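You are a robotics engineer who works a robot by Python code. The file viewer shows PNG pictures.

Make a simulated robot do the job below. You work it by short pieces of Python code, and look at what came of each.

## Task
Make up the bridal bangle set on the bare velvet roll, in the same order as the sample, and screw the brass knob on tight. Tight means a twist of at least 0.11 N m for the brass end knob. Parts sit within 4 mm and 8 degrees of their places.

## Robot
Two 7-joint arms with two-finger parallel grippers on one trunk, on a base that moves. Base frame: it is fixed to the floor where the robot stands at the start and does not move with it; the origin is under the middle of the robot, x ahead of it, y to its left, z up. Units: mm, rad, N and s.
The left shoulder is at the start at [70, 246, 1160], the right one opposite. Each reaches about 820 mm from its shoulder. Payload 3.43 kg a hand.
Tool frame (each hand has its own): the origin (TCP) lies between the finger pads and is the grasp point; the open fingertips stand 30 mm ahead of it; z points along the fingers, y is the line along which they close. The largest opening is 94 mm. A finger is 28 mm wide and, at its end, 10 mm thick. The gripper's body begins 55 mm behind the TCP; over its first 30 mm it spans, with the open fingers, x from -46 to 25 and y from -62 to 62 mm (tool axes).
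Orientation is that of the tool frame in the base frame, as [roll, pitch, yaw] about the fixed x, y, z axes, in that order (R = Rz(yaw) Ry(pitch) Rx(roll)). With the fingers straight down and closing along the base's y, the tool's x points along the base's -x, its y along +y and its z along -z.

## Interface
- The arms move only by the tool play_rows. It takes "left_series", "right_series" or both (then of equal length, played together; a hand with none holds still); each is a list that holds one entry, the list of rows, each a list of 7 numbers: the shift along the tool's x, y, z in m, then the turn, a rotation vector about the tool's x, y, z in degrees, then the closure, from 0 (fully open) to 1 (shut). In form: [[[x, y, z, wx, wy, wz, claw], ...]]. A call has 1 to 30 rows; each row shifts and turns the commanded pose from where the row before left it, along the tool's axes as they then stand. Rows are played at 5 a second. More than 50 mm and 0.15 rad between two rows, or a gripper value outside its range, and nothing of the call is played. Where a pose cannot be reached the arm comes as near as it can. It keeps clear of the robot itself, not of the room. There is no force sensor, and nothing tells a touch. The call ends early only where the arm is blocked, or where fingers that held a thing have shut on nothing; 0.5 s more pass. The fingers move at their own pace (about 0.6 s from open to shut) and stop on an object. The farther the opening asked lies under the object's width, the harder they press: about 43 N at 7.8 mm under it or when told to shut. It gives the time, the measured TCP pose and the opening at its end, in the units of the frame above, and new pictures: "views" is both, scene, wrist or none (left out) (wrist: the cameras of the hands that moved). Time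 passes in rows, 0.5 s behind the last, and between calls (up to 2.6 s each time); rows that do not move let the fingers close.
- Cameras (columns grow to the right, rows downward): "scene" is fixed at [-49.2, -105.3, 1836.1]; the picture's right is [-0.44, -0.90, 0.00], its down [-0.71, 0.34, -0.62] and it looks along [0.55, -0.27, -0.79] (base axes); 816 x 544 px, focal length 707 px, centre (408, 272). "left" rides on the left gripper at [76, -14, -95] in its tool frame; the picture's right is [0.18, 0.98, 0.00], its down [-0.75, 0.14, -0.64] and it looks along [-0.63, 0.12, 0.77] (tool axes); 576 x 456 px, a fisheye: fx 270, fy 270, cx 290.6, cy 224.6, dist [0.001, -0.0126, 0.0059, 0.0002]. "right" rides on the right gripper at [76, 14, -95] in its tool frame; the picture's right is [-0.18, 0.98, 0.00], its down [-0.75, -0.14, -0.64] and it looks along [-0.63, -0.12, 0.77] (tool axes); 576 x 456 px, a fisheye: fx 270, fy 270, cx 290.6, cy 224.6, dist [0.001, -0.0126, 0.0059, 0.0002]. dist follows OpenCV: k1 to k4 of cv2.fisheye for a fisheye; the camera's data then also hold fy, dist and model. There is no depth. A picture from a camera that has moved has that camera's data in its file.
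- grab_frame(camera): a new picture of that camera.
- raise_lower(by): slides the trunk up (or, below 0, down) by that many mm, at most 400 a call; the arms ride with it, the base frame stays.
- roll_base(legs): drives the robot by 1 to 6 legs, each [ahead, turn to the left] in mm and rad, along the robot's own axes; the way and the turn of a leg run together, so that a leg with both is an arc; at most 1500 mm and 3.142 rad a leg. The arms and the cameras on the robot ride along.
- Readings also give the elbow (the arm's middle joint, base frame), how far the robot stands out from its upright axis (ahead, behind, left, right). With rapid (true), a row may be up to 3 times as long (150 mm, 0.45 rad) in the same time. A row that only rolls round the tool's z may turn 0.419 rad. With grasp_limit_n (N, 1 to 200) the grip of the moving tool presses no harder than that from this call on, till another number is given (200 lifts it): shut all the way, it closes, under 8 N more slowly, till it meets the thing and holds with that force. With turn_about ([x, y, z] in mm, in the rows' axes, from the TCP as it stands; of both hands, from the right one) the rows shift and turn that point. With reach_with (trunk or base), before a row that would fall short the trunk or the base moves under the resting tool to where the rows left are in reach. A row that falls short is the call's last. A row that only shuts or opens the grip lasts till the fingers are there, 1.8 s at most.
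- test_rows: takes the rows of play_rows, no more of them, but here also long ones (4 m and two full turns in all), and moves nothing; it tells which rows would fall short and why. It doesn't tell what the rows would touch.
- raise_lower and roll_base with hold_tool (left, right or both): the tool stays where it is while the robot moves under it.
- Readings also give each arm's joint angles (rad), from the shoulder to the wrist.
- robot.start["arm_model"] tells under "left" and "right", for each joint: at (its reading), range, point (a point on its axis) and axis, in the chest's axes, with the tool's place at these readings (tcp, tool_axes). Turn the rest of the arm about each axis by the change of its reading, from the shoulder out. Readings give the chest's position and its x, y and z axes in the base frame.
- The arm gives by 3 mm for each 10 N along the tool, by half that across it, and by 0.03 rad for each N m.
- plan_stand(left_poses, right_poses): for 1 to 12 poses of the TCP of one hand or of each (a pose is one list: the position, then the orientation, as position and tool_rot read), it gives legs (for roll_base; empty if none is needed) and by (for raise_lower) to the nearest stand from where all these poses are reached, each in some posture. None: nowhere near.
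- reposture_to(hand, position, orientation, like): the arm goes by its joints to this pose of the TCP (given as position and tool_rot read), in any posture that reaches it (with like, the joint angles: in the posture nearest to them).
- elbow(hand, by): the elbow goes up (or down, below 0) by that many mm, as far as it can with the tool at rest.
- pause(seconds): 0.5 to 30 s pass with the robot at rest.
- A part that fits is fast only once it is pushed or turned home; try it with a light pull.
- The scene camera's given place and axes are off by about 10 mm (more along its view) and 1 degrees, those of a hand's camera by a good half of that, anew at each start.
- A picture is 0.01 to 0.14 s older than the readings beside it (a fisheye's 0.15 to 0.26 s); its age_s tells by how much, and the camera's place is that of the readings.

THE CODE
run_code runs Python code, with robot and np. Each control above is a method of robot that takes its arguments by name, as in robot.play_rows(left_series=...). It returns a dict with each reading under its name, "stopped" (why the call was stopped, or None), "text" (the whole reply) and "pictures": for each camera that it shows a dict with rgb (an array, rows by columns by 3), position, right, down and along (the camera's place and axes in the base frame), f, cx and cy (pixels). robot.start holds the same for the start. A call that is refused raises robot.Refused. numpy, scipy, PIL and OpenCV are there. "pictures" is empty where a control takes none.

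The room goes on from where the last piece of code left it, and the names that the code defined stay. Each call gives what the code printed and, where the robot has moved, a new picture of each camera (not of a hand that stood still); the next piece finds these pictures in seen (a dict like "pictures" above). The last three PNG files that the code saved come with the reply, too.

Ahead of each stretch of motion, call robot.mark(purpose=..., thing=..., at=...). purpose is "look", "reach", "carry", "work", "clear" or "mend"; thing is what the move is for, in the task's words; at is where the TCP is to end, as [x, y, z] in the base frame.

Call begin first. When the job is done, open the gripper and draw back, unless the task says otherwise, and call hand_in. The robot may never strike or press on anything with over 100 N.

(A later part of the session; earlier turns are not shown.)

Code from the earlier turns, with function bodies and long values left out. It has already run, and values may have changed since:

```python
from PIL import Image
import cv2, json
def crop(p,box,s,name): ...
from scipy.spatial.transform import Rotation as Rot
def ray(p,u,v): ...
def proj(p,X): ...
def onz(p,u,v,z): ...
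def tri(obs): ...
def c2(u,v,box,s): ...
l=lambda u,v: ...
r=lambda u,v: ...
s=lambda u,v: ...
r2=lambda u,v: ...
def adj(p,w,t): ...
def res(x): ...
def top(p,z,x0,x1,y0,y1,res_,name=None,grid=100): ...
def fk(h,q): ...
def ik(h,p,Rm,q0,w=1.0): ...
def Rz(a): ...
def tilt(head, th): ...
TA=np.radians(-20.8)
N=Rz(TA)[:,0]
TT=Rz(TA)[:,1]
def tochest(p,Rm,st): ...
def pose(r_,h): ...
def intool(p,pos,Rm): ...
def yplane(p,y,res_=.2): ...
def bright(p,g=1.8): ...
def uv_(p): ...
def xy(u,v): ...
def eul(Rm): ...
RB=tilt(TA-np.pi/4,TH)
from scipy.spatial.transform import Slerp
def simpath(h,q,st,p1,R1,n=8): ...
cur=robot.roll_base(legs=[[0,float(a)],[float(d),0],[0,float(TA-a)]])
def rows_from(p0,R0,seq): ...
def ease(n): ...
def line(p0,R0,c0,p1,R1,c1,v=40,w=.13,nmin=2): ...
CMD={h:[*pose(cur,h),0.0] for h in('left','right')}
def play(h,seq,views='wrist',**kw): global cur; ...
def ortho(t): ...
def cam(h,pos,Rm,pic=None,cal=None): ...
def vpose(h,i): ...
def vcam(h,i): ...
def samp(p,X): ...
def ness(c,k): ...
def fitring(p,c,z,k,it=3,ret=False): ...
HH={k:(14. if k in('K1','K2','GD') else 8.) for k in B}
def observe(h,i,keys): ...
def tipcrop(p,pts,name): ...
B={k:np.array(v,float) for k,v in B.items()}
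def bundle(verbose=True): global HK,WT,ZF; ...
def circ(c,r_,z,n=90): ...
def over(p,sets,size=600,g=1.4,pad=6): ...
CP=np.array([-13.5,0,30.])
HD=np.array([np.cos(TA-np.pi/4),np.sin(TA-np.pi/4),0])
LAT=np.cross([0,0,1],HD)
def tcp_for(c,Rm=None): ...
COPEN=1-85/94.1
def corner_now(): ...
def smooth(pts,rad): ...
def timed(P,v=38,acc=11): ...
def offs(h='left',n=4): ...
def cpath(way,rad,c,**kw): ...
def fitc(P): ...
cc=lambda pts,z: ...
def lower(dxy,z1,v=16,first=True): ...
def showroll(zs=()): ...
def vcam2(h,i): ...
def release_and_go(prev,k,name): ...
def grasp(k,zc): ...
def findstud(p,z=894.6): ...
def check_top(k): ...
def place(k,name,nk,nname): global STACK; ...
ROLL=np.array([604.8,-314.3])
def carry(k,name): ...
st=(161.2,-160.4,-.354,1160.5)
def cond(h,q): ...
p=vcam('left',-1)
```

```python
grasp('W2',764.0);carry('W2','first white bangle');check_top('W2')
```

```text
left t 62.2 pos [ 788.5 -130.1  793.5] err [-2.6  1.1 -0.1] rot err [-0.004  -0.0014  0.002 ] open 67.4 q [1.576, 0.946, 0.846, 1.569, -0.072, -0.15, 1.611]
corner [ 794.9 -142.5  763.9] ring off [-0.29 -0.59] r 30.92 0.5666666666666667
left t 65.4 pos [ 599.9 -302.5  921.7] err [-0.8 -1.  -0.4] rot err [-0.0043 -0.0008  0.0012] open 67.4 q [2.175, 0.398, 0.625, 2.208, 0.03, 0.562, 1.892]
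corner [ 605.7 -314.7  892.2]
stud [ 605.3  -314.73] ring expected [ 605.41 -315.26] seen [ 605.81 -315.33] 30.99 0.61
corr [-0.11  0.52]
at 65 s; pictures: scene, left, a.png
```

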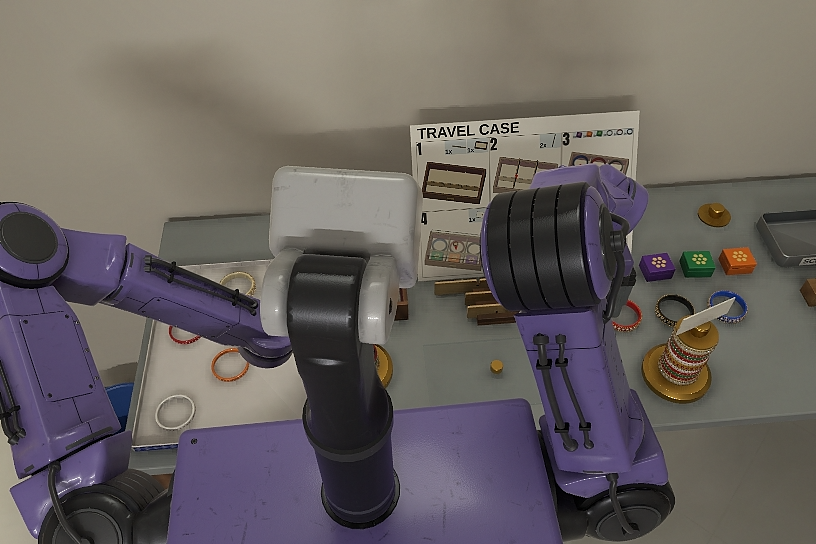

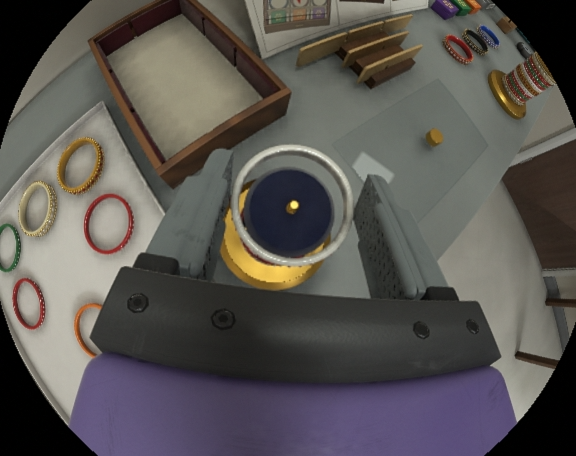

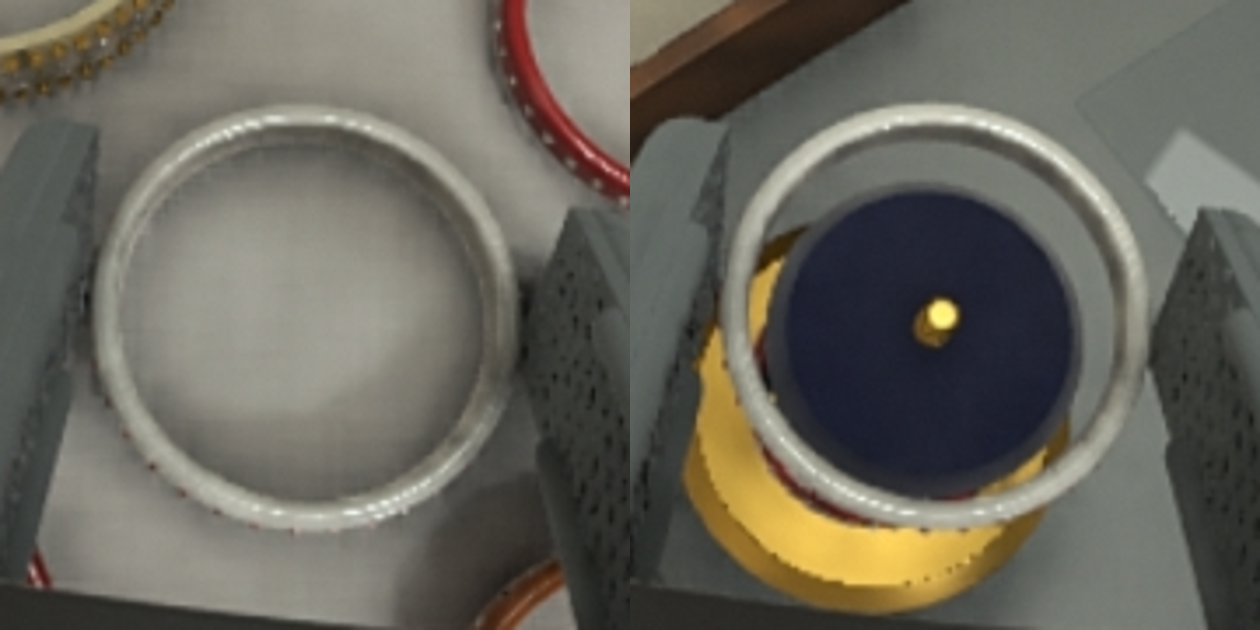

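```python
cA=tri([(vcam2('left',0),*c2(285,495,(50,30),4)),(vcam2('left',1),*c2(298,428,(260,0),4.5)),(vcam2('right',1),*c2(418,740,(440,70),6))]);print(cA,uv_(cA[0]))
print(uv_(onz(vcam2('left',0),*c2(236,828,(50,30),4),cA[0][2])))
CU,CV=uv_(cA[0]);CZ=cA[0][2]
def handpts(op):
    pts=[[x,s*(op/2+y),z] for s in(-1,1) for x in(-14,0,14) for z in range(-55,31,17) for y in(0,10 if z>5 else 20)]
    pts+=[[x,y,z] for x in(-46,-20,0,25) for y in range(-62,63,31) for z in(-55,-85,-115)]
    return np.array(pts,float)
def clear(seq,op=85):
    H=handpts(op);a=b=1e9;prev=CMD['left'] if len(seq[0])==3 else None
    for (p0,R0,_),(p1,R1,_) in zip(seq[:-1],seq[1:]):
        for t in np.linspace(0,1,5):
            X=(H@R0.T+p0)*(1-t)+(H@R1.T+p1)*t
            a=min(a,np.hypot(np.clip(np.hypot(*(X[:,:2]-ROLL).T)-27.5,0,None),np.clip(X[:,2]-895,0,None)).min())
            u=X@N;v=X@TT;b=min(b,np.sqrt(np.clip(CU-u,0,None)**2+np.clip(v-CV,0,None)**2+np.clip(X[:,2]-CZ,0,None)**2).min())
    return round(a,1),round(b,1)
def back_way(k,z):
    r_=np.r_[ROLL,0];b=np.r_[B[k],0];z1=max(z+12,812);fw=(b-r_)@HD
    if fw>-55: return [r_-68*HD+[0,0,z1],r_-68*HD+105*LAT+[0,0,z1],b+[0,0,815],b+[0,0,783]],[30,50,26]
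    return [r_-62*HD+[0,0,z1],b+[0,0,812],b+[0,0,783]],[32,26]
for k in('GD','R4','R3','G2','K2'):
    w,rad=back_way(k,817);P,_=timed(smooth([tcp_for([*ROLL,817])]+[tcp_for(x) for x in w]+[tcp_for([*B[k],764])],rad+[1]));print(k,((np.r_[B[k]-ROLL,0])@HD).round(),clear([(p,RB,0) for p in P]))
    b=np.r_[B[k],0];r_=np.r_[ROLL,0];d=(b-r_)/np.linalg.norm(b-r_);D=np.linalg.norm(b-r_)
    P,_=timed(smooth([tcp_for(x) for x in [b+[0,0,764],b+[0,0,825 if D>220 else 860],r_+d*85+[0,0,922],r_+[0,0,916]]],[45,40]));print('  carry',clear([(p,RB,0) for p in P],70))
```

```text
(array([ 721.7, -296.3,  807.8]), [np.float64(2.3), np.float64(2.2), np.float64(0.6)]) [780. -21.]
[1038.  -20.]
GD 45.0 (np.float64(15.0), np.float64(33.8))
  carry (np.float64(21.1), np.float64(38.5))
R4 -17.0 (np.float64(15.0), np.float64(35.4))
  carry (np.float64(21.1), np.float64(39.6))
R3 -138.0 (np.float64(15.0), np.float64(65.1))
  carry (np.float64(21.2), np.float64(124.9))
G2 -77.0 (np.float64(15.0), np.float64(65.2))
  carry (np.float64(21.1), np.float64(108.5))
K2 -16.0 (np.float64(15.0), np.float64(65.1))
  carry (np.float64(21.1), np.float64(85.5))
at 65 s; pictures: none, as the robot has not moved
```

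```python
def release_and_go(prev,k,name):
    robot.mark(purpose='clear',thing=prev,at=CMD['left'][0].round().tolist())
    p0,R0,_=CMD['left'];z=corner_now()[2]
    play('left',[(p0,R0,COPEN)],views='none')
    robot.mark(purpose='reach',thing=name,at=tcp_for([*B[k],764]).round().tolist())
    play('left',cpath(*back_way(k,z),COPEN))
    print('corner',corner_now().round(1))
    p=vcam('left',-1)
    print(k,'known',B[k].round(1),'seen',fitring(p,B[k],766.6+(2.6 if HH[k]>9 or k[0]=='W' else 0),k))
    g=robot.grab_frame(camera='right')['pictures']['right'];crop(g,(446,90,556,200),7,'b.png')
place('W2','first white bangle','GD','wide gold bangle')
```

```text
left t 67.8 pos [ 598.2 -301.2  846.1] err [-2.4 -0.2  0.1] rot err [-0.004  -0.0014  0.002 ] open 67.4 q [1.899, 0.387, 0.628, 2.086, -0.197, 0.667, 1.894]
corner [ 603.8 -313.4  815.9]
left t 68.4 pos [ 598.4 -301.2  845.9] err [-2.2 -0.2 -0.1] rot err [-0.0022 -0.0006  0.002 ] open 85.3 q [1.899, 0.387, 0.628, 2.086, -0.197, 0.667, 1.894]
left t 71.6 pos [ 842.5 -241.7  812.2] err [-0.9  0.5 -1. ] rot err [-0.0025  0.      0.0012] open 85.3 q [1.55, 0.571, 0.888, 1.225, -0.183, -0.215, 1.977]
corner [ 848.5 -253.6  782.6]
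GD known [ 846.8 -254.4] seen (array([ 846.66500685, -254.47338257]), np.float64(31.93221645762849), np.float64(0.9888888888888889), np.float64(0.2048015680690618))
at 72 s; pictures: scene, left, a.png, b.png
```

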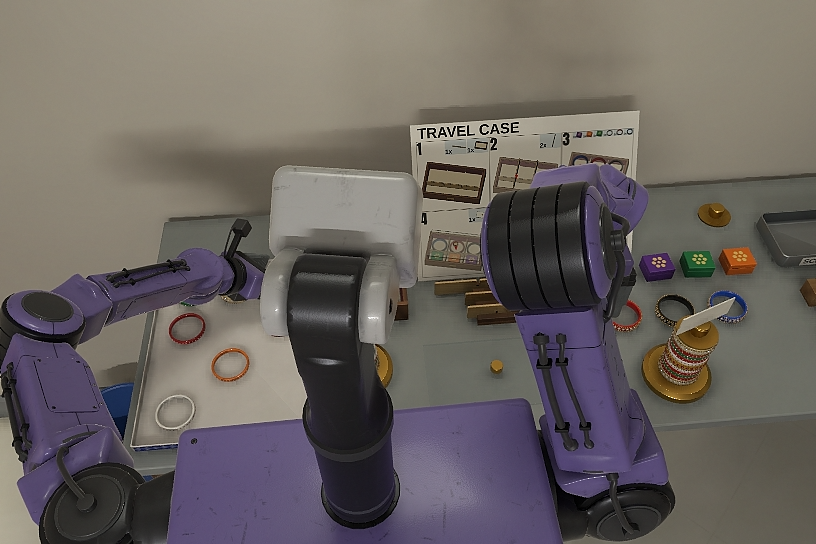

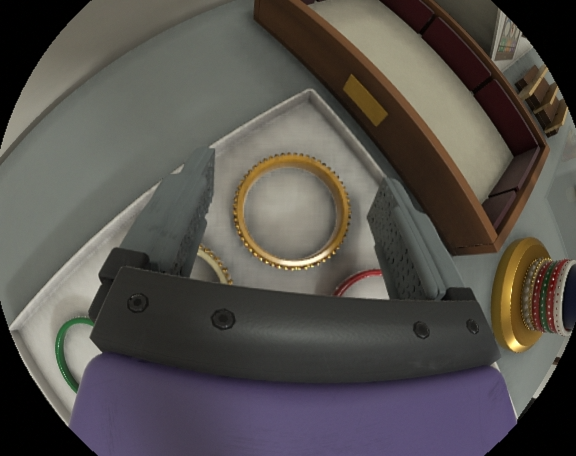

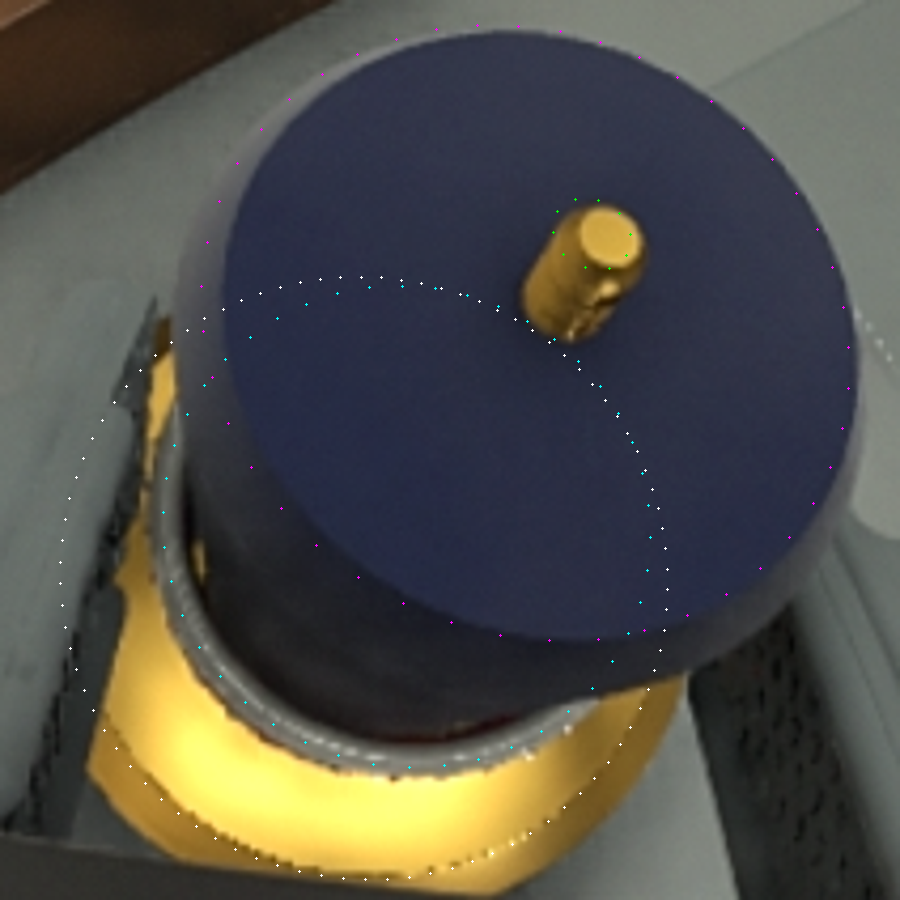

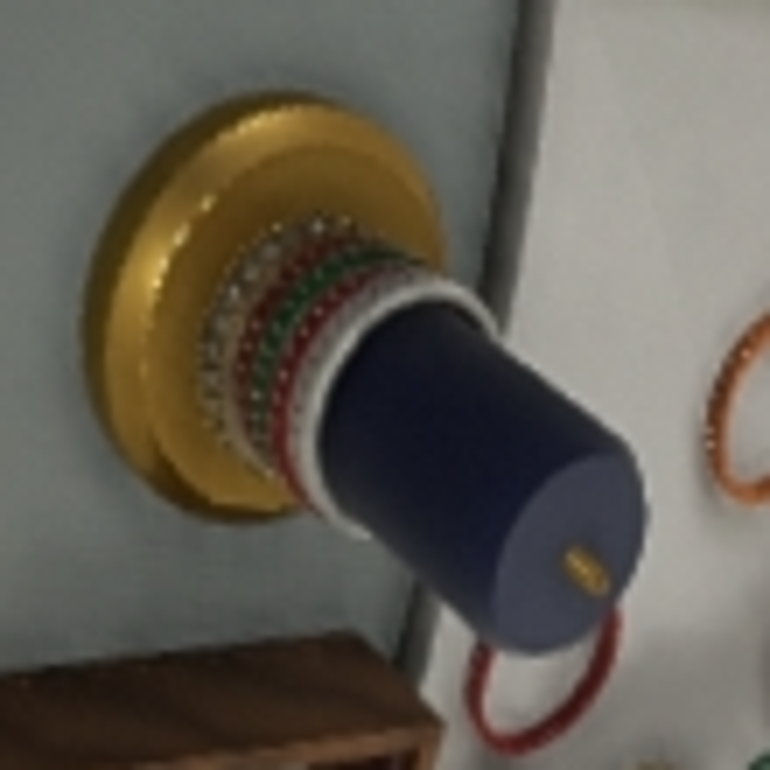

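```python
def unwrap(p,c=None,r_=33,z0=765,z1=915,s=5):
    c=ROLL if c is None else c
    d=p['position'][:2]-c;a0=np.arctan2(d[1],d[0]);A,Z=np.meshgrid(a0+np.linspace(-1.2,1.2,350),np.arange(z1,z0,-1/s))
    im=np.clip(samp(p,np.stack([c[0]+r_*np.cos(A),c[1]+r_*np.sin(A),Z],-1))*1.4,0,255).astype(np.uint8).copy()
    for z in range(770,z1,10):
        cv2.line(im,(165,int((z1-z)*s)),(185,int((z1-z)*s)),(0,255,255),1);cv2.putText(im,str(z),(0,int((z1-z)*s)+4),0,.4,(255,255,0),1)
    return im
Image.fromarray(np.hstack([unwrap(vcam('left',-1)),unwrap(vcam('left',-5)),unwrap(vcam('left',-5),B['GD'])])).save('c.png')
grasp('GD',764.8);carry('GD','wide gold bangle');check_top('GD')
```

```text
left t 74.0 pos [ 840.9 -243.9  793.4] err [-0.8 -0.6 -2.1] rot err [-0.0043 -0.0008  0.0012] open 69.5 q [1.487, 0.557, 0.929, 1.18, -0.18, -0.215, 1.939]
corner [ 847.1 -256.   764.1] ring off [-0.77  0.67] r 32.47 0.9888888888888889
left t 77.0 pos [ 600.8 -301.3  923.8] err [-0.4  1.2  0.9] rot err [-0.0043 -0.0008  0.0012] open 69.5 q [2.269, 0.264, 0.538, 2.208, -0.145, 0.546, 2.204]
corner [ 606.1 -314.   893.9]
stud [ 605.9 -314. ] ring expected [ 605.3  -313.35] seen [ 605.71 -313.13] 31.87 0.58
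corr [ 0.61 -0.64]
at 77 s; pictures: scene, left, c.png, a.png
```

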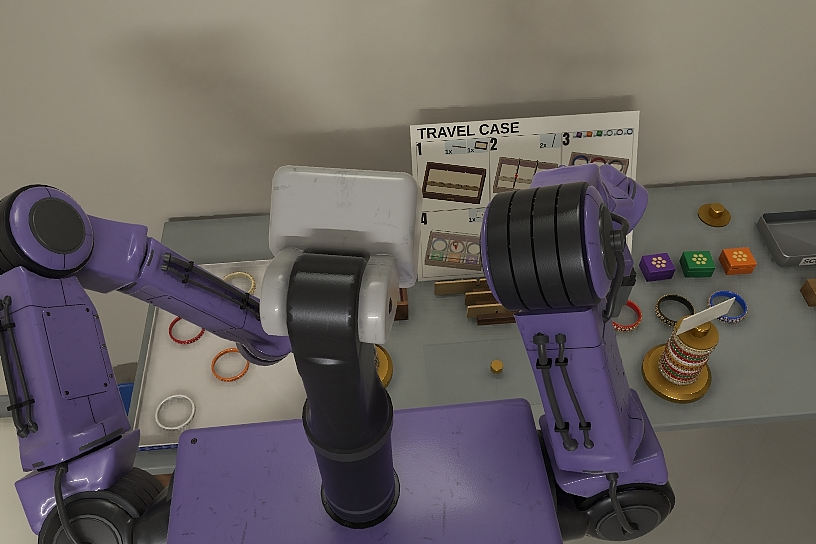

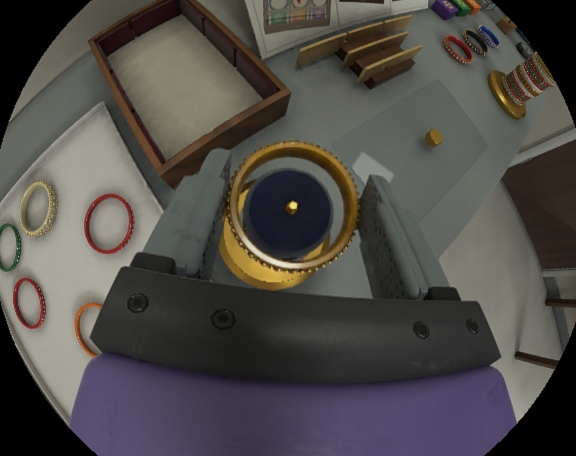

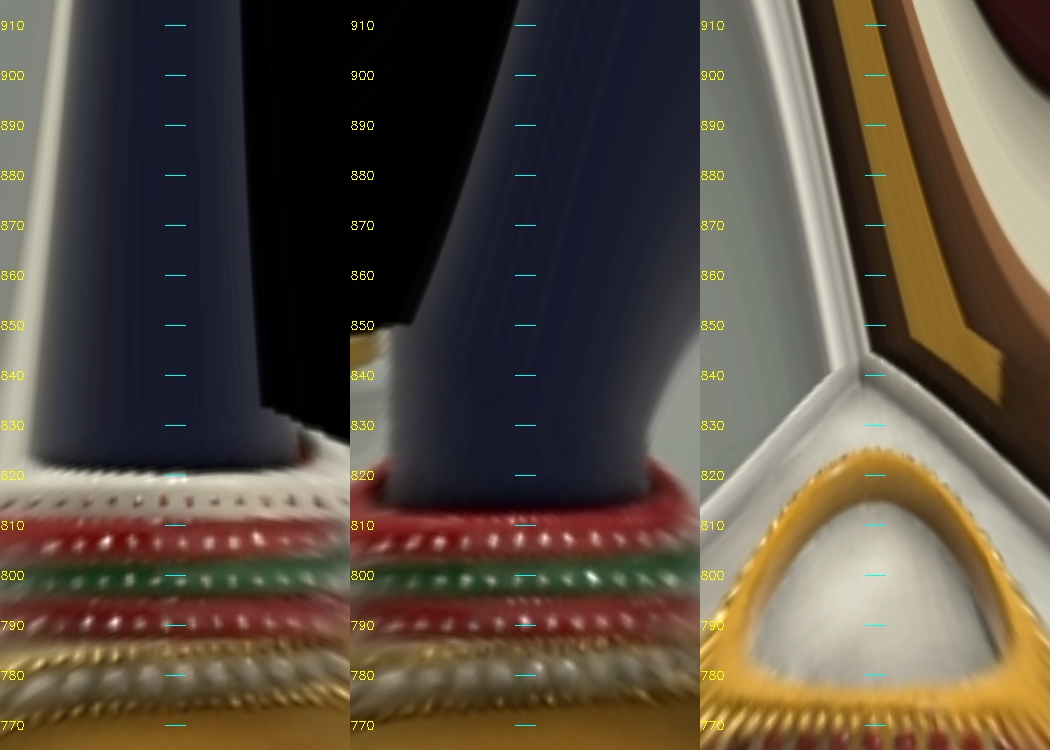

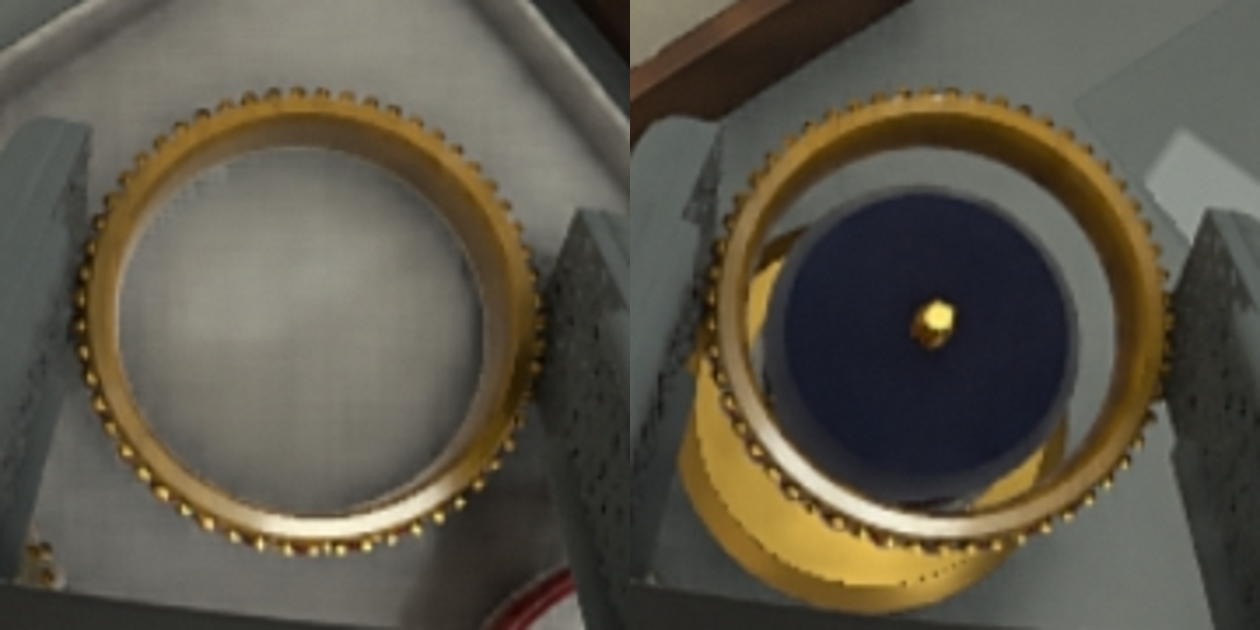

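```python
STACK=820.;HH['GD']=HH['K2']=13.
for hd,th in[(-45,48),(-45,30),(-25,48),(-25,35),(-45,20),(-60,30)]:
    Rn=tilt(TA+np.radians(hd),np.radians(th));q=np.array(cur['left_joint angles']);print(hd,th)
    for nm,c,Rm in[('bot',[*ROLL,822],RB),('W1u',[*B['W1'],812],Rn),('W1',[*B['W1'],764],Rn),('W1u',[*B['W1'],825],Rn),('top',[*ROLL,916],Rn),('bot',[*ROLL,835],Rn)]:
        q,e,m=simpath('left',q,st,tcp_for(c,Rm),Rm);print('   ',nm,q.round(2),round(e,1),cond('left',q))
```

```text
-45 48
    bot [ 2.03  0.21  0.5   2.09 -0.32  0.67  2.22] 0.0 0.368
    W1u [ 2.94  1.28 -0.6   2.12  0.38 -0.22  0.96] 0.1 0.159
    W1 [ 2.67  1.45 -0.38  2.01  0.12 -0.2   1.08] 0.0 0.081
    W1u [ 2.94  1.21 -0.6   2.15  0.53 -0.25  0.87] 0.0 0.186
    top [2.04 0.61 0.83 2.23 0.37 0.63 1.35] 0.0 0.267
    bot [1.84 0.53 0.76 2.12 0.   0.66 1.58] 0.0 0.321
-45 30
    bot [ 2.03  0.21  0.5   2.09 -0.32  0.67  2.22] 0.0 0.368
    W1u [ 2.59  0.93 -0.24  2.16 -0.49 -0.11  2.09] 0.0 0.323
    W1 [ 2.34  0.98 -0.1   2.07 -0.54 -0.03  2.03] 0.0 0.328
    W1u [ 2.65  0.9  -0.27  2.18 -0.43 -0.13  2.05] 0.0 0.334
    top [ 2.55 -0.08  0.47  2.06  0.1  -0.03  2.65] 0.0 0.377
    bot [ 2.3  -0.13  0.43  1.99  0.02  0.17  2.56] 0.0 0.364
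-25 48
    bot [ 2.03  0.21  0.5   2.09 -0.32  0.67  2.22] 0.0 0.368
    W1u [ 2.5   0.89 -0.39  2.28 -1.16  0.64  2.56] 0.0 0.221
    W1 [ 2.27  1.03 -0.22  2.16 -1.14  0.64  2.44] 0.0 0.227
    W1u [ 2.44  0.66 -0.4   2.31 -1.24  0.82  2.71] 0.0 0.262
    top [ 2.54 -0.15  0.54  2.26  0.16  0.69  2.6 ] 0.0 0.302
    bot [ 2.23 -0.19  0.47  2.14  0.    0.9   2.53] 0.0 0.335
-25 35
    bot [ 2.03  0.21  0.5   2.09 -0.32  0.67  2.22] 0.0 0.368
    W1u [ 2.56  0.85 -0.29  2.28 -0.56  0.3   2.27] 0.0 0.287
    W1 [ 2.32  0.93 -0.15  2.18 -0.57  0.37  2.18] 0.0 0.301
    W1u [ 2.63  0.84 -0.32  2.3  -0.49  0.27  2.23] 0.0 0.291
    top [ 2.63 -0.22  0.52  2.14  0.61  0.23  2.47] 0.0 0.236
    bot [ 2.32 -0.23  0.47  2.05  0.37  0.46  2.48] 0.0 0.273
-45 20
    bot [ 2.03  0.21  0.5   2.09 -0.32  0.67  2.22] 0.0 0.368
    W1u [ 2.49  0.65 -0.16  2.14 -0.33 -0.13  2.17] 0.0 0.386
    W1 [ 2.29  0.68 -0.08  2.05 -0.37 -0.04  2.12] 0.0 0.373
    W1u [ 2.54  0.63 -0.18  2.16 -0.29 -0.16  2.16] 0.0 0.395
    top [ 2.57 -0.2   0.45  1.93  0.17 -0.33  2.83] 0.0 0.391
    bot [ 2.33 -0.24  0.41  1.87 -0.11 -0.14  2.95] 0.0 0.404
-60 30
    bot [ 2.03  0.21  0.5   2.09 -0.32  0.67  2.22] 0.0 0.368
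    W1u [ 2.59  1.04 -0.17  2.07 -0.52 -0.38  1.97] 0.0 0.308
    W1 [ 2.32  1.09 -0.01  1.98 -0.56 -0.3   1.91] 0.0 0.285
    W1u [ 2.64  1.01 -0.21  2.09 -0.46 -0.39  1.95] 0.0 0.319
    top [ 2.46  0.07  0.49  2.01  0.07 -0.16  2.38] 0.0 0.395
    bot [ 2.22  0.04  0.47  1.94 -0.01  0.02  2.28] 0.0 0.387
at 77 s; pictures: none, as the robot has not moved
```

```python
for th in(44,41):
    Rn=tilt(TA-np.pi/4,np.radians(th));q=np.array(cur['left_joint angles']);print(th);z=822
    for k in('W1','R3','G2','R4','K2'):
        for nm,c in[('bot',[*ROLL,z]),('u',[*B[k],812]),(k,[*B[k],764]),('u',[*B[k],830]),('top',[*ROLL,916])]:
            q,e,m=simpath('left',q,st,tcp_for(c,Rn),Rn)
            if nm!='u' or k=='W1': print('   ',nm,q.round(2),round(e,1),cond('left',q))
        z+=9
```

```text
44
    bot [ 2.06  0.2   0.52  2.08 -0.16  0.58  2.14] 0.0 0.354
    u [ 2.94  1.27 -0.56  2.14 -0.2  -0.17  1.53] 0.0 0.155
    W1 [ 2.59  1.41 -0.28  2.03 -0.35 -0.15  1.56] 0.0 0.097
    u [ 2.94  1.18 -0.56  2.17  0.13 -0.19  1.28] 0.0 0.203
    top [2.25 0.41 0.68 2.2  0.42 0.48 1.61] 0.0 0.259
    bot [1.93 0.42 0.69 2.09 0.11 0.6  1.66] 0.0 0.31
    R3 [ 1.73  0.95  0.61  1.43  0.2  -0.38  1.5 ] 0.0 0.302
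    top [2.31 0.34 0.62 2.2  0.31 0.43 1.82] 0.0 0.282
    bot [2.03 0.34 0.62 2.11 0.05 0.57 1.85] 0.0 0.323
    G2 [ 1.53  0.68  0.74  0.93  0.27 -0.64  1.7 ] 0.0 0.228
    top [2.33 0.31 0.6  2.2  0.27 0.42 1.88] 0.0 0.29
    bot [2.08 0.31 0.6  2.12 0.04 0.55 1.9 ] 0.0 0.324
    R4 [ 1.72  0.65  0.67  1.61 -0.19  0.04  1.91] 0.0 0.297
    top [2.36 0.26 0.57 2.2  0.17 0.4  2.05] 0.0 0.312
    bot [ 2.15  0.26  0.56  2.14 -0.01  0.52  2.04] 0.0 0.334
    K2 [ 1.52  0.65  0.87  1.1  -0.11 -0.42  1.93] 0.0 0.264
    top [ 2.46  0.1   0.48  2.2  -0.19  0.38  2.55] 0.0 0.373
41
    bot [ 2.08  0.18  0.53  2.06 -0.02  0.51  2.09] 0.0 0.338
    u [ 2.87  1.24 -0.48  2.14 -0.49 -0.16  1.86] 0.0 0.165
    W1 [ 2.51  1.35 -0.2   2.04 -0.59 -0.13  1.85] 0.0 0.133
    u [ 2.94  1.18 -0.52  2.18 -0.39 -0.18  1.8 ] 0.0 0.19
    top [2.41 0.19 0.55 2.18 0.24 0.32 2.1 ] 0.0 0.305
    bot [2.11 0.18 0.53 2.07 0.   0.5  2.09] 0.0 0.335
    R3 [ 1.71  0.96  0.67  1.43 -0.11 -0.38  1.79] 0.0 0.267
    top [ 2.47  0.08  0.49  2.18 -0.08  0.3   2.51] 0.0 0.367
    bot [ 2.22  0.04  0.46  2.09 -0.19  0.47  2.44] 0.0 0.366
    G2 [ 1.49  0.71  0.88  0.93 -0.03 -0.65  1.91] 0.0 0.223
    top [2.43 0.16 0.53 2.18 0.16 0.31 2.2 ] 0.0 0.322
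    bot [ 2.19  0.15  0.52  2.1  -0.    0.46  2.17] 0.0 0.338
    R4 [ 1.78  0.57  0.58  1.6  -0.26  0.02  2.08] 0.0 0.307
    top [2.44 0.14 0.52 2.18 0.11 0.3  2.27] 0.0 0.332
    bot [ 2.24  0.13  0.51  2.12 -0.02  0.44  2.23] 0.0 0.343
    K2 [ 1.56  0.61  0.8   1.09 -0.13 -0.44  2.02] 0.0 0.262
    top [ 2.46  0.1   0.5   2.18 -0.01  0.3   2.43] 0.0 0.356
at 77 s; pictures: none, as the robot has not moved
```

```python
def cpath(way,rad,c,**kw):
    p0,R0,c0=CMD['left'];o=offs()
    P,s=timed(smooth([p0+R0@CP]+[np.array(w)-o for w in way],rad),**kw);sl=Slerp([0,1],Rot.from_matrix([R0,RB]))
    Rs=sl(np.clip(s*1.15,0,1)).as_matrix();return [(p-Rm@CP,Rm,c) for p,Rm in zip(P,Rs)]
ROLL=np.array([605.2,-314.4])
place('GD','wide gold bangle',None,None)
RB=tilt(TA-np.pi/4,np.radians(42))
release_and_go('wide gold bangle','W1','second white bangle')
p=vcam('left',-1);Image.fromarray(over(p,[circ(B['W1'],29,766.6),circ(B['W1'],33,766.6)],700,1.1)).save('a.png')
```

```text
left t 79.1 pos [ 600.9 -303.5  853.4] err [-0.9 -0.3  2.1] rot err [-0.0064 -0.0033  0.0019] open 69.5 q [2.026, 0.241, 0.525, 2.089, -0.304, 0.663, 2.176]
corner [ 606.6 -315.9  824.5]
left t 79.9 pos [ 600.9 -305.2  851.5] err [-0.9 -2.   0.2] rot err [-0.0045  0.0021  0.0033] open 85.4 q [2.019, 0.241, 0.525, 2.086, -0.302, 0.656, 2.178]
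left t 83.0 pos [661.3  12.2 812. ] err [ 0.3  2.2 -2. ] rot err [-0.0022 -0.0023 -0.0015] open 85.4 q [2.808, 1.375, -0.447, 2.079, -0.707, -0.175, 1.972]
corner [665.3   1.8 781.3]
W1 known [6.643e+02 4.000e-01] seen (array([665.39390361,  -0.70197496]), np.float64(30.47256315747523), np.float64(0.9666666666666667), np.float64(0.0988093330333335))
at 83 s; pictures: scene, left, b.png, a.png
```

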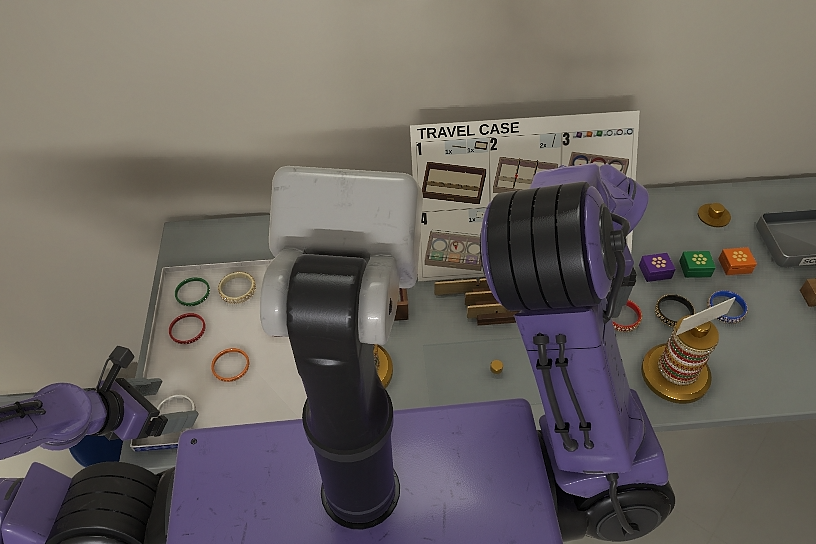

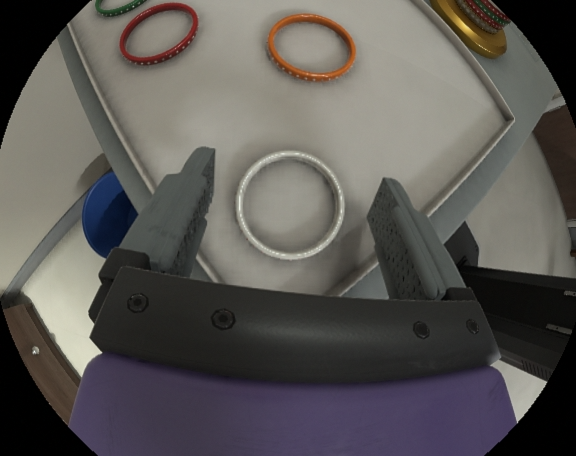

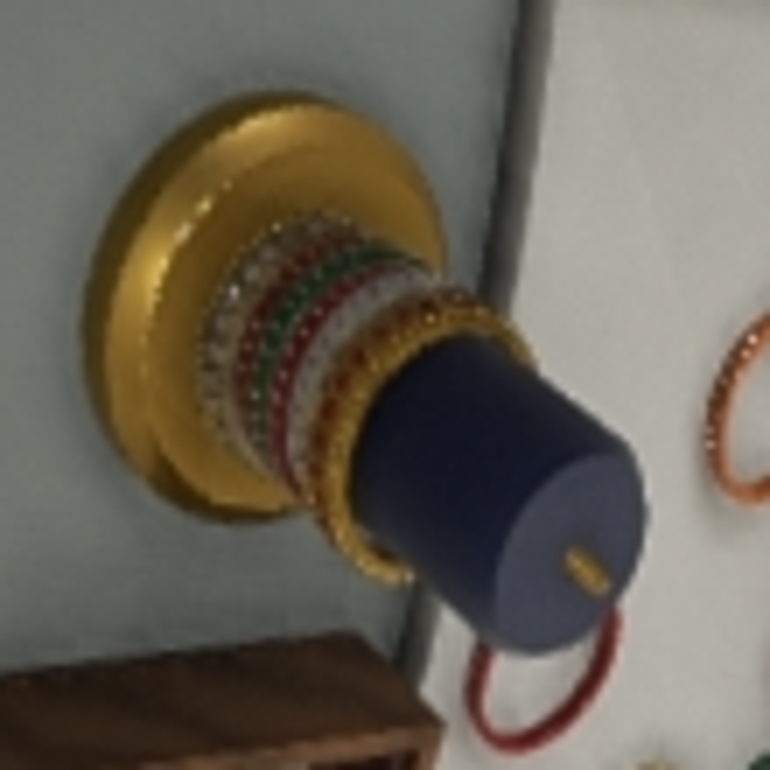

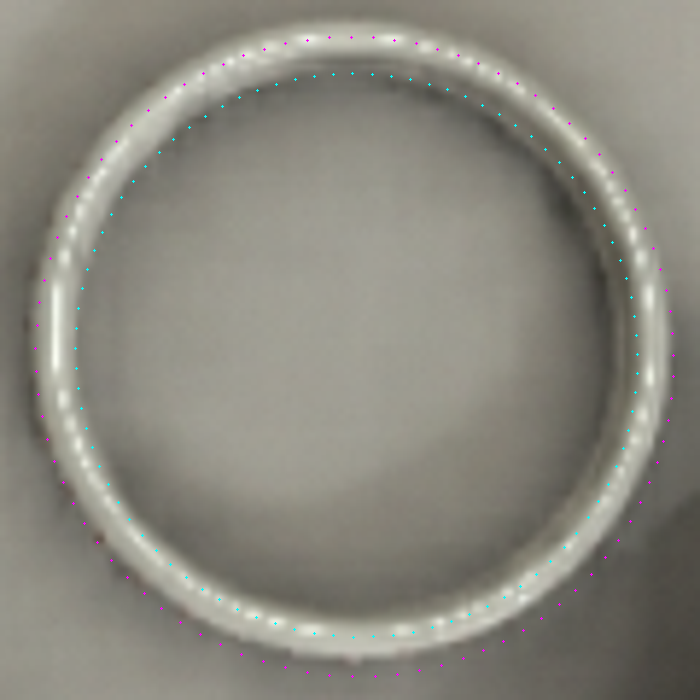

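```python
def rcam():
    q=vcam2('right',1);q['rgb']=robot.grab_frame(camera='right')['pictures']['right']['rgb'];return q
q=rcam();SAMPLE=tri([(vcam2('right',0),*c2(128,555,(0,120),7)),(vcam2('right',1),*c2(356,678,(80,105),8))]);print(SAMPLE)
Image.fromarray(np.hstack([unwrap(q),unwrap(q,SAMPLE[0][:2]),unwrap(vcam2('right',0),SAMPLE[0][:2])])).save('c.png')
grasp('W1',764.2);carry('W1','second white bangle');check_top('W1')
```

```text
(array([ 354.2, -812.9,  879.2]), [np.float64(0.4), np.float64(0.4)])
left t 85.8 pos [660.8   6.1 796.7] err [-0.4 -1.1 -0.3] rot err [-0.0038 -0.0012  0.    ] open 65.4 q [2.58, 1.412, -0.239, 2.044, -0.791, -0.157, 2.021]
corner [665.   -3.1 765.2] ring off [-1.41  1.37] r 31.09 0.8
left t 89.1 pos [ 600.8 -305.4  922.8] err [-1.7  0.7 -0.5] rot err [-0.0044  0.0001 -0.0003] open 65.4 q [2.377, 0.101, 0.492, 2.162, -0.094, 0.382, 2.421]
corner [ 605.3 -315.1  892.3]
stud [ 604.01 -314.69] ring expected [ 603.92 -313.72] seen [ 604.25 -313.64] 31.09 0.81
corr [ 0.09 -0.97]
at 89 s; pictures: scene, left, c.png, a.png
```

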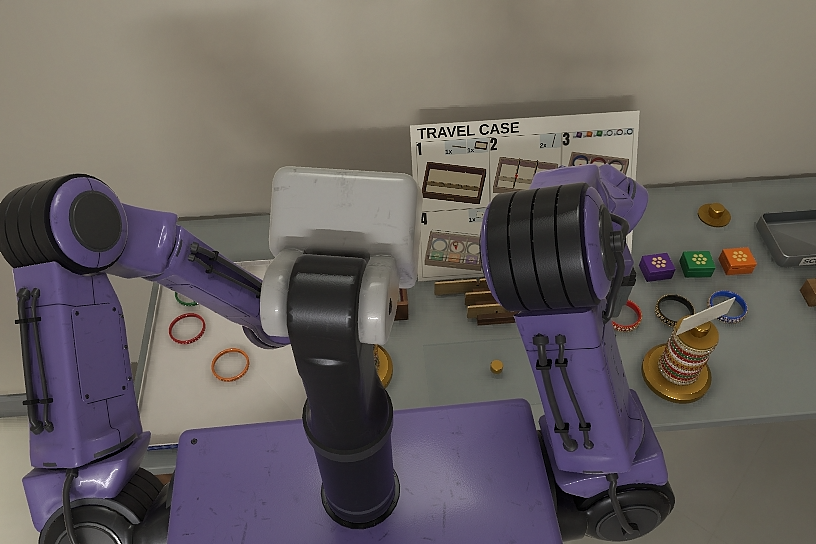

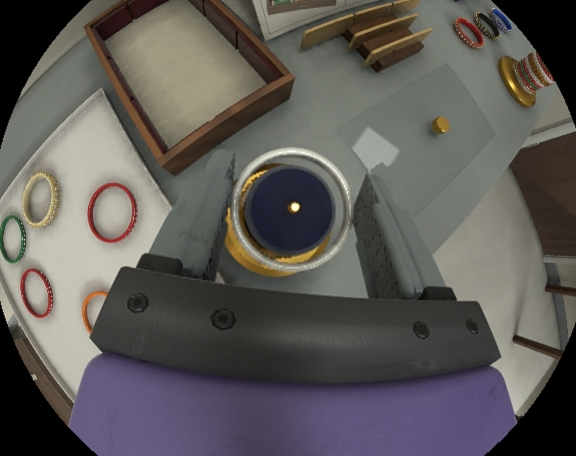

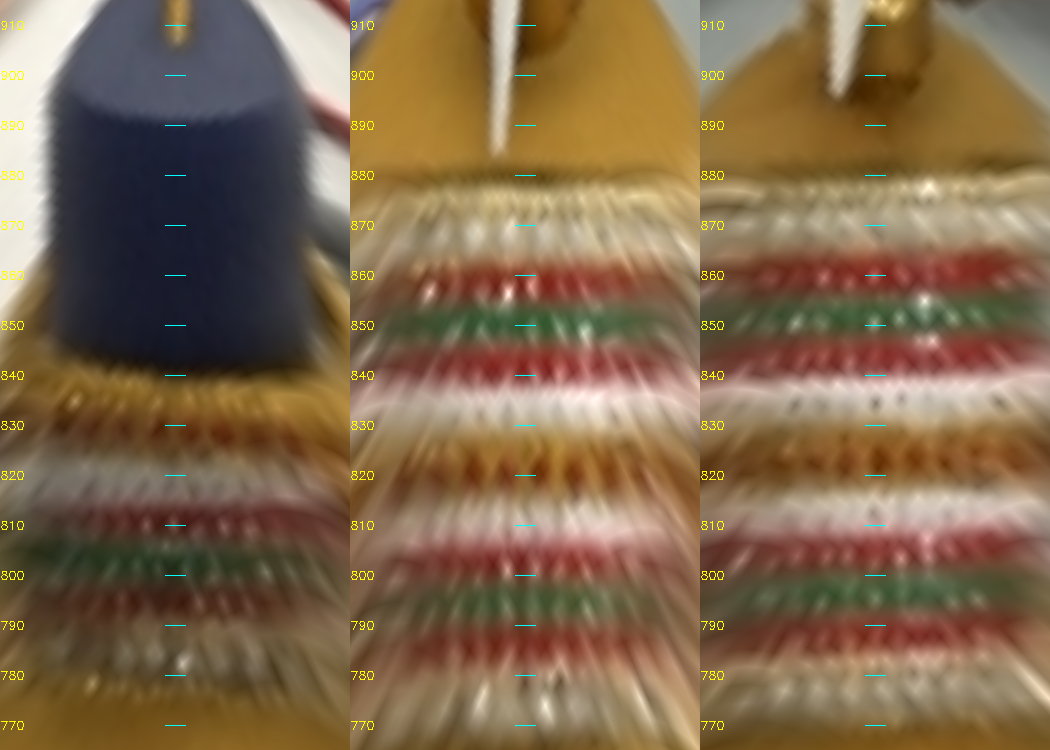

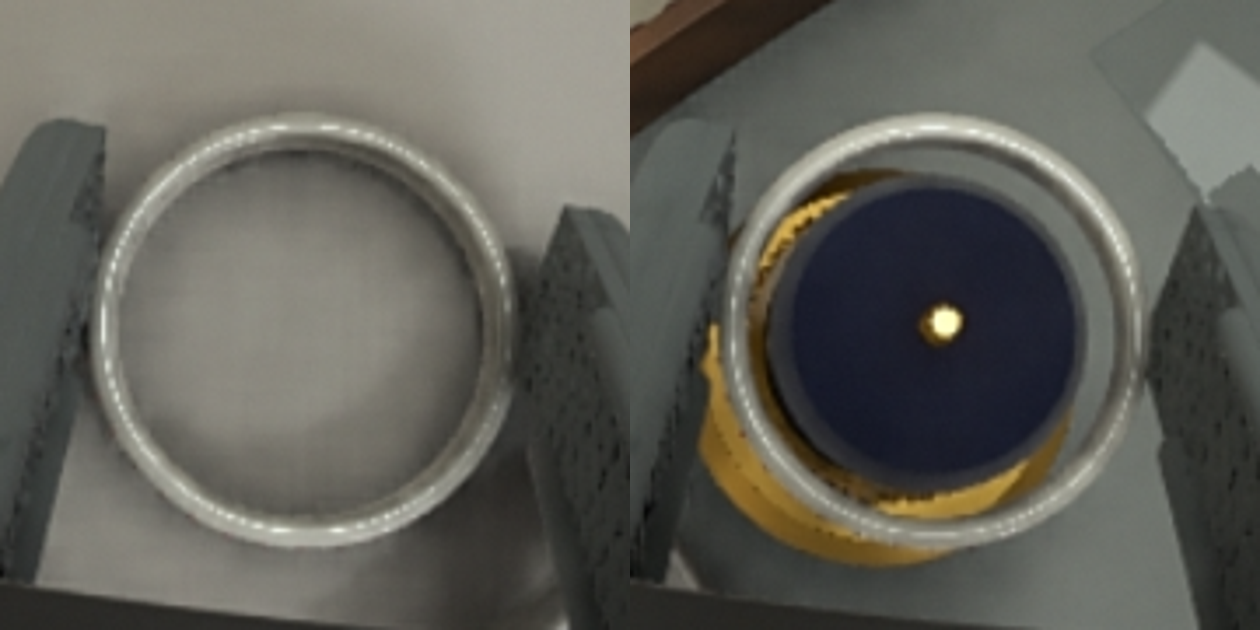

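```python
STACK=835.5
place('W1','second white bangle','R3','third red bangle')
```

```text
left t 91.4 pos [ 600.2 -306.4  871.2] err [-2.4  0.7  1.2] rot err [-0.0023  0.0003 -0.0016] open 65.4 q [2.199, 0.073, 0.469, 2.089, -0.19, 0.497, 2.389]
corner [ 606.  -316.2  839.2]
left t 91.9 pos [ 600.2 -306.4  871. ] err [-2.4  0.7  1. ] rot err [-0.0014  0.0007 -0.0006] open 85.3 q [2.197, 0.073, 0.469, 2.089, -0.19, 0.497, 2.389]
left t 95.3 pos [824.8 -52.5 814.6] err [0.  1.3 0.6] rot err [-0.002  0.002 -0.002] open 85.3 q [1.663, 1.051, 0.827, 1.466, -0.41, -0.433, 2.033]
corner [829.3 -61.6 783.2]
R3 known [827.2 -62.7] seen (array([827.68922897, -62.91040951]), np.float64(30.739086544971872), np.float64(1.0), np.float64(0.07230431385655045))
at 95 s; pictures: scene, left, a.png, b.png
```

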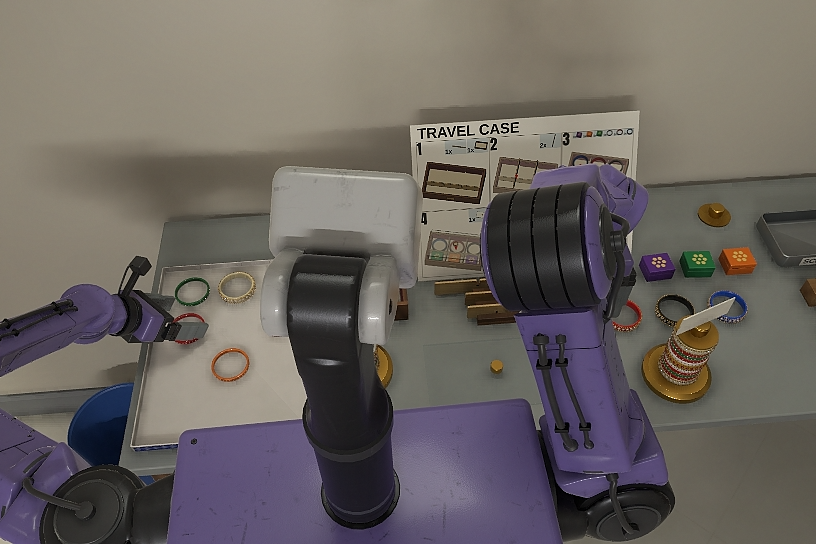

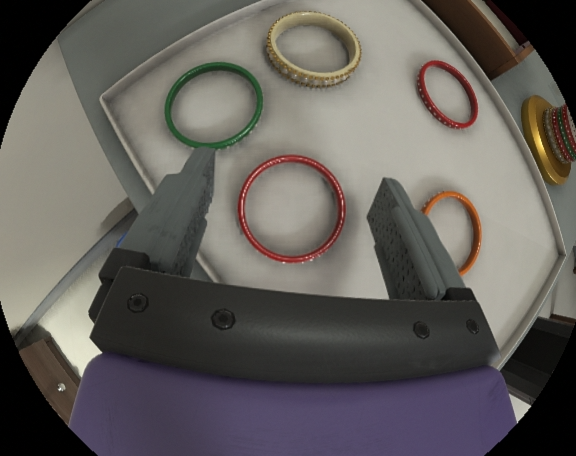

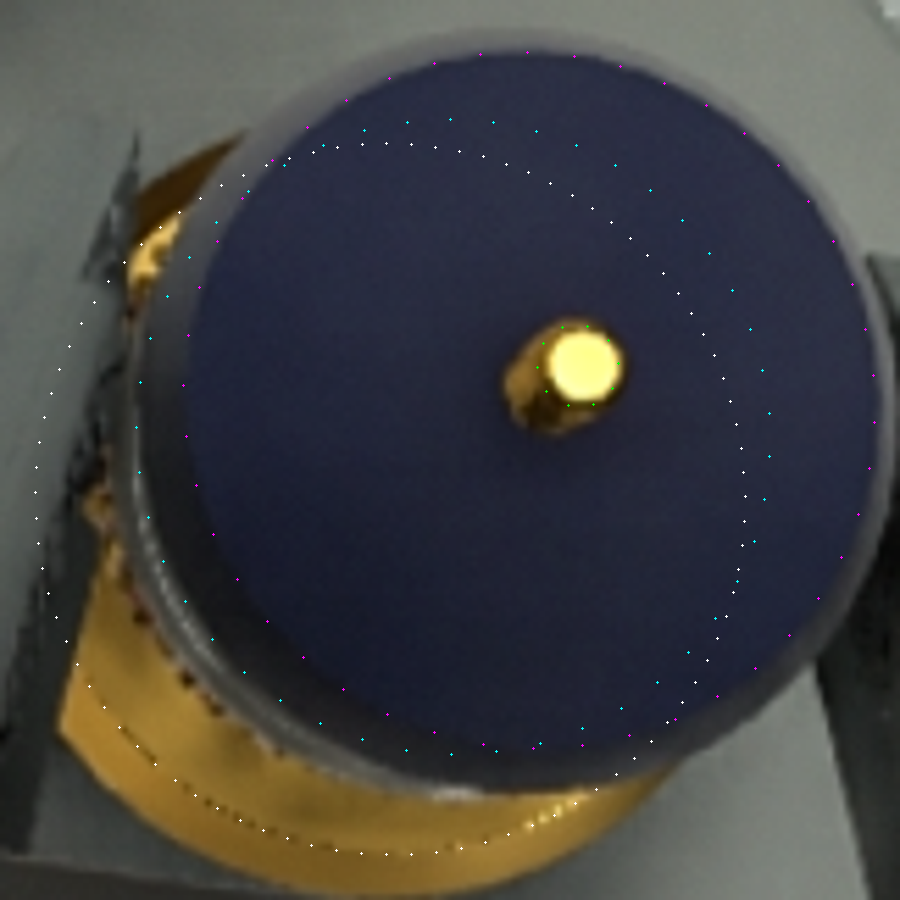

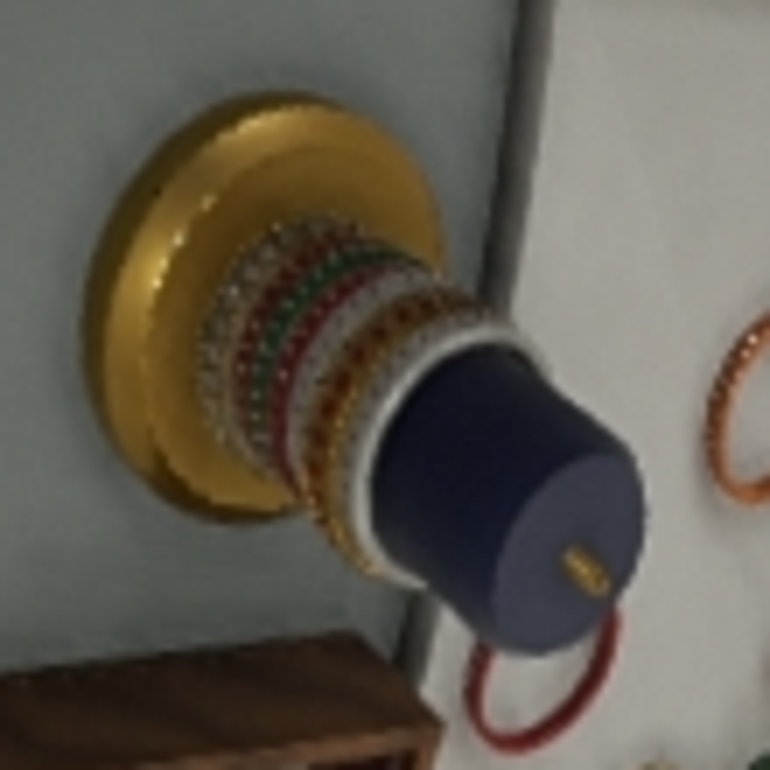

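```python
grasp('R3',764.0);carry('R3','third red bangle');check_top('R3')
```

```text
left t 98.1 pos [823.5 -54.9 796.1] err [0.2 0.5 1.4] rot err [-0.0059 -0.0014 -0.0036] open 66.7 q [1.583, 1.033, 0.876, 1.431, -0.372, -0.412, 1.963]
corner [827.6 -64.5 764.8] ring off [-0.35  0.4 ] r 31.31 1.0
left t 101.5 pos [ 599.9 -306.6  924.5] err [-2.2 -0.4  2.2] rot err [0.0001 0.0046 0.0007] open 66.5 q [2.407, 0.044, 0.468, 2.161, -0.213, 0.38, 2.594]
corner [ 604.9 -315.3  892.6]
stud [ 605.03 -314.24] ring expected [ 604.54 -314.95] seen [ 604.59 -314.93] 30.97 1.0
corr [0.49 0.71]
at 101 s; pictures: scene, left, a.png
```

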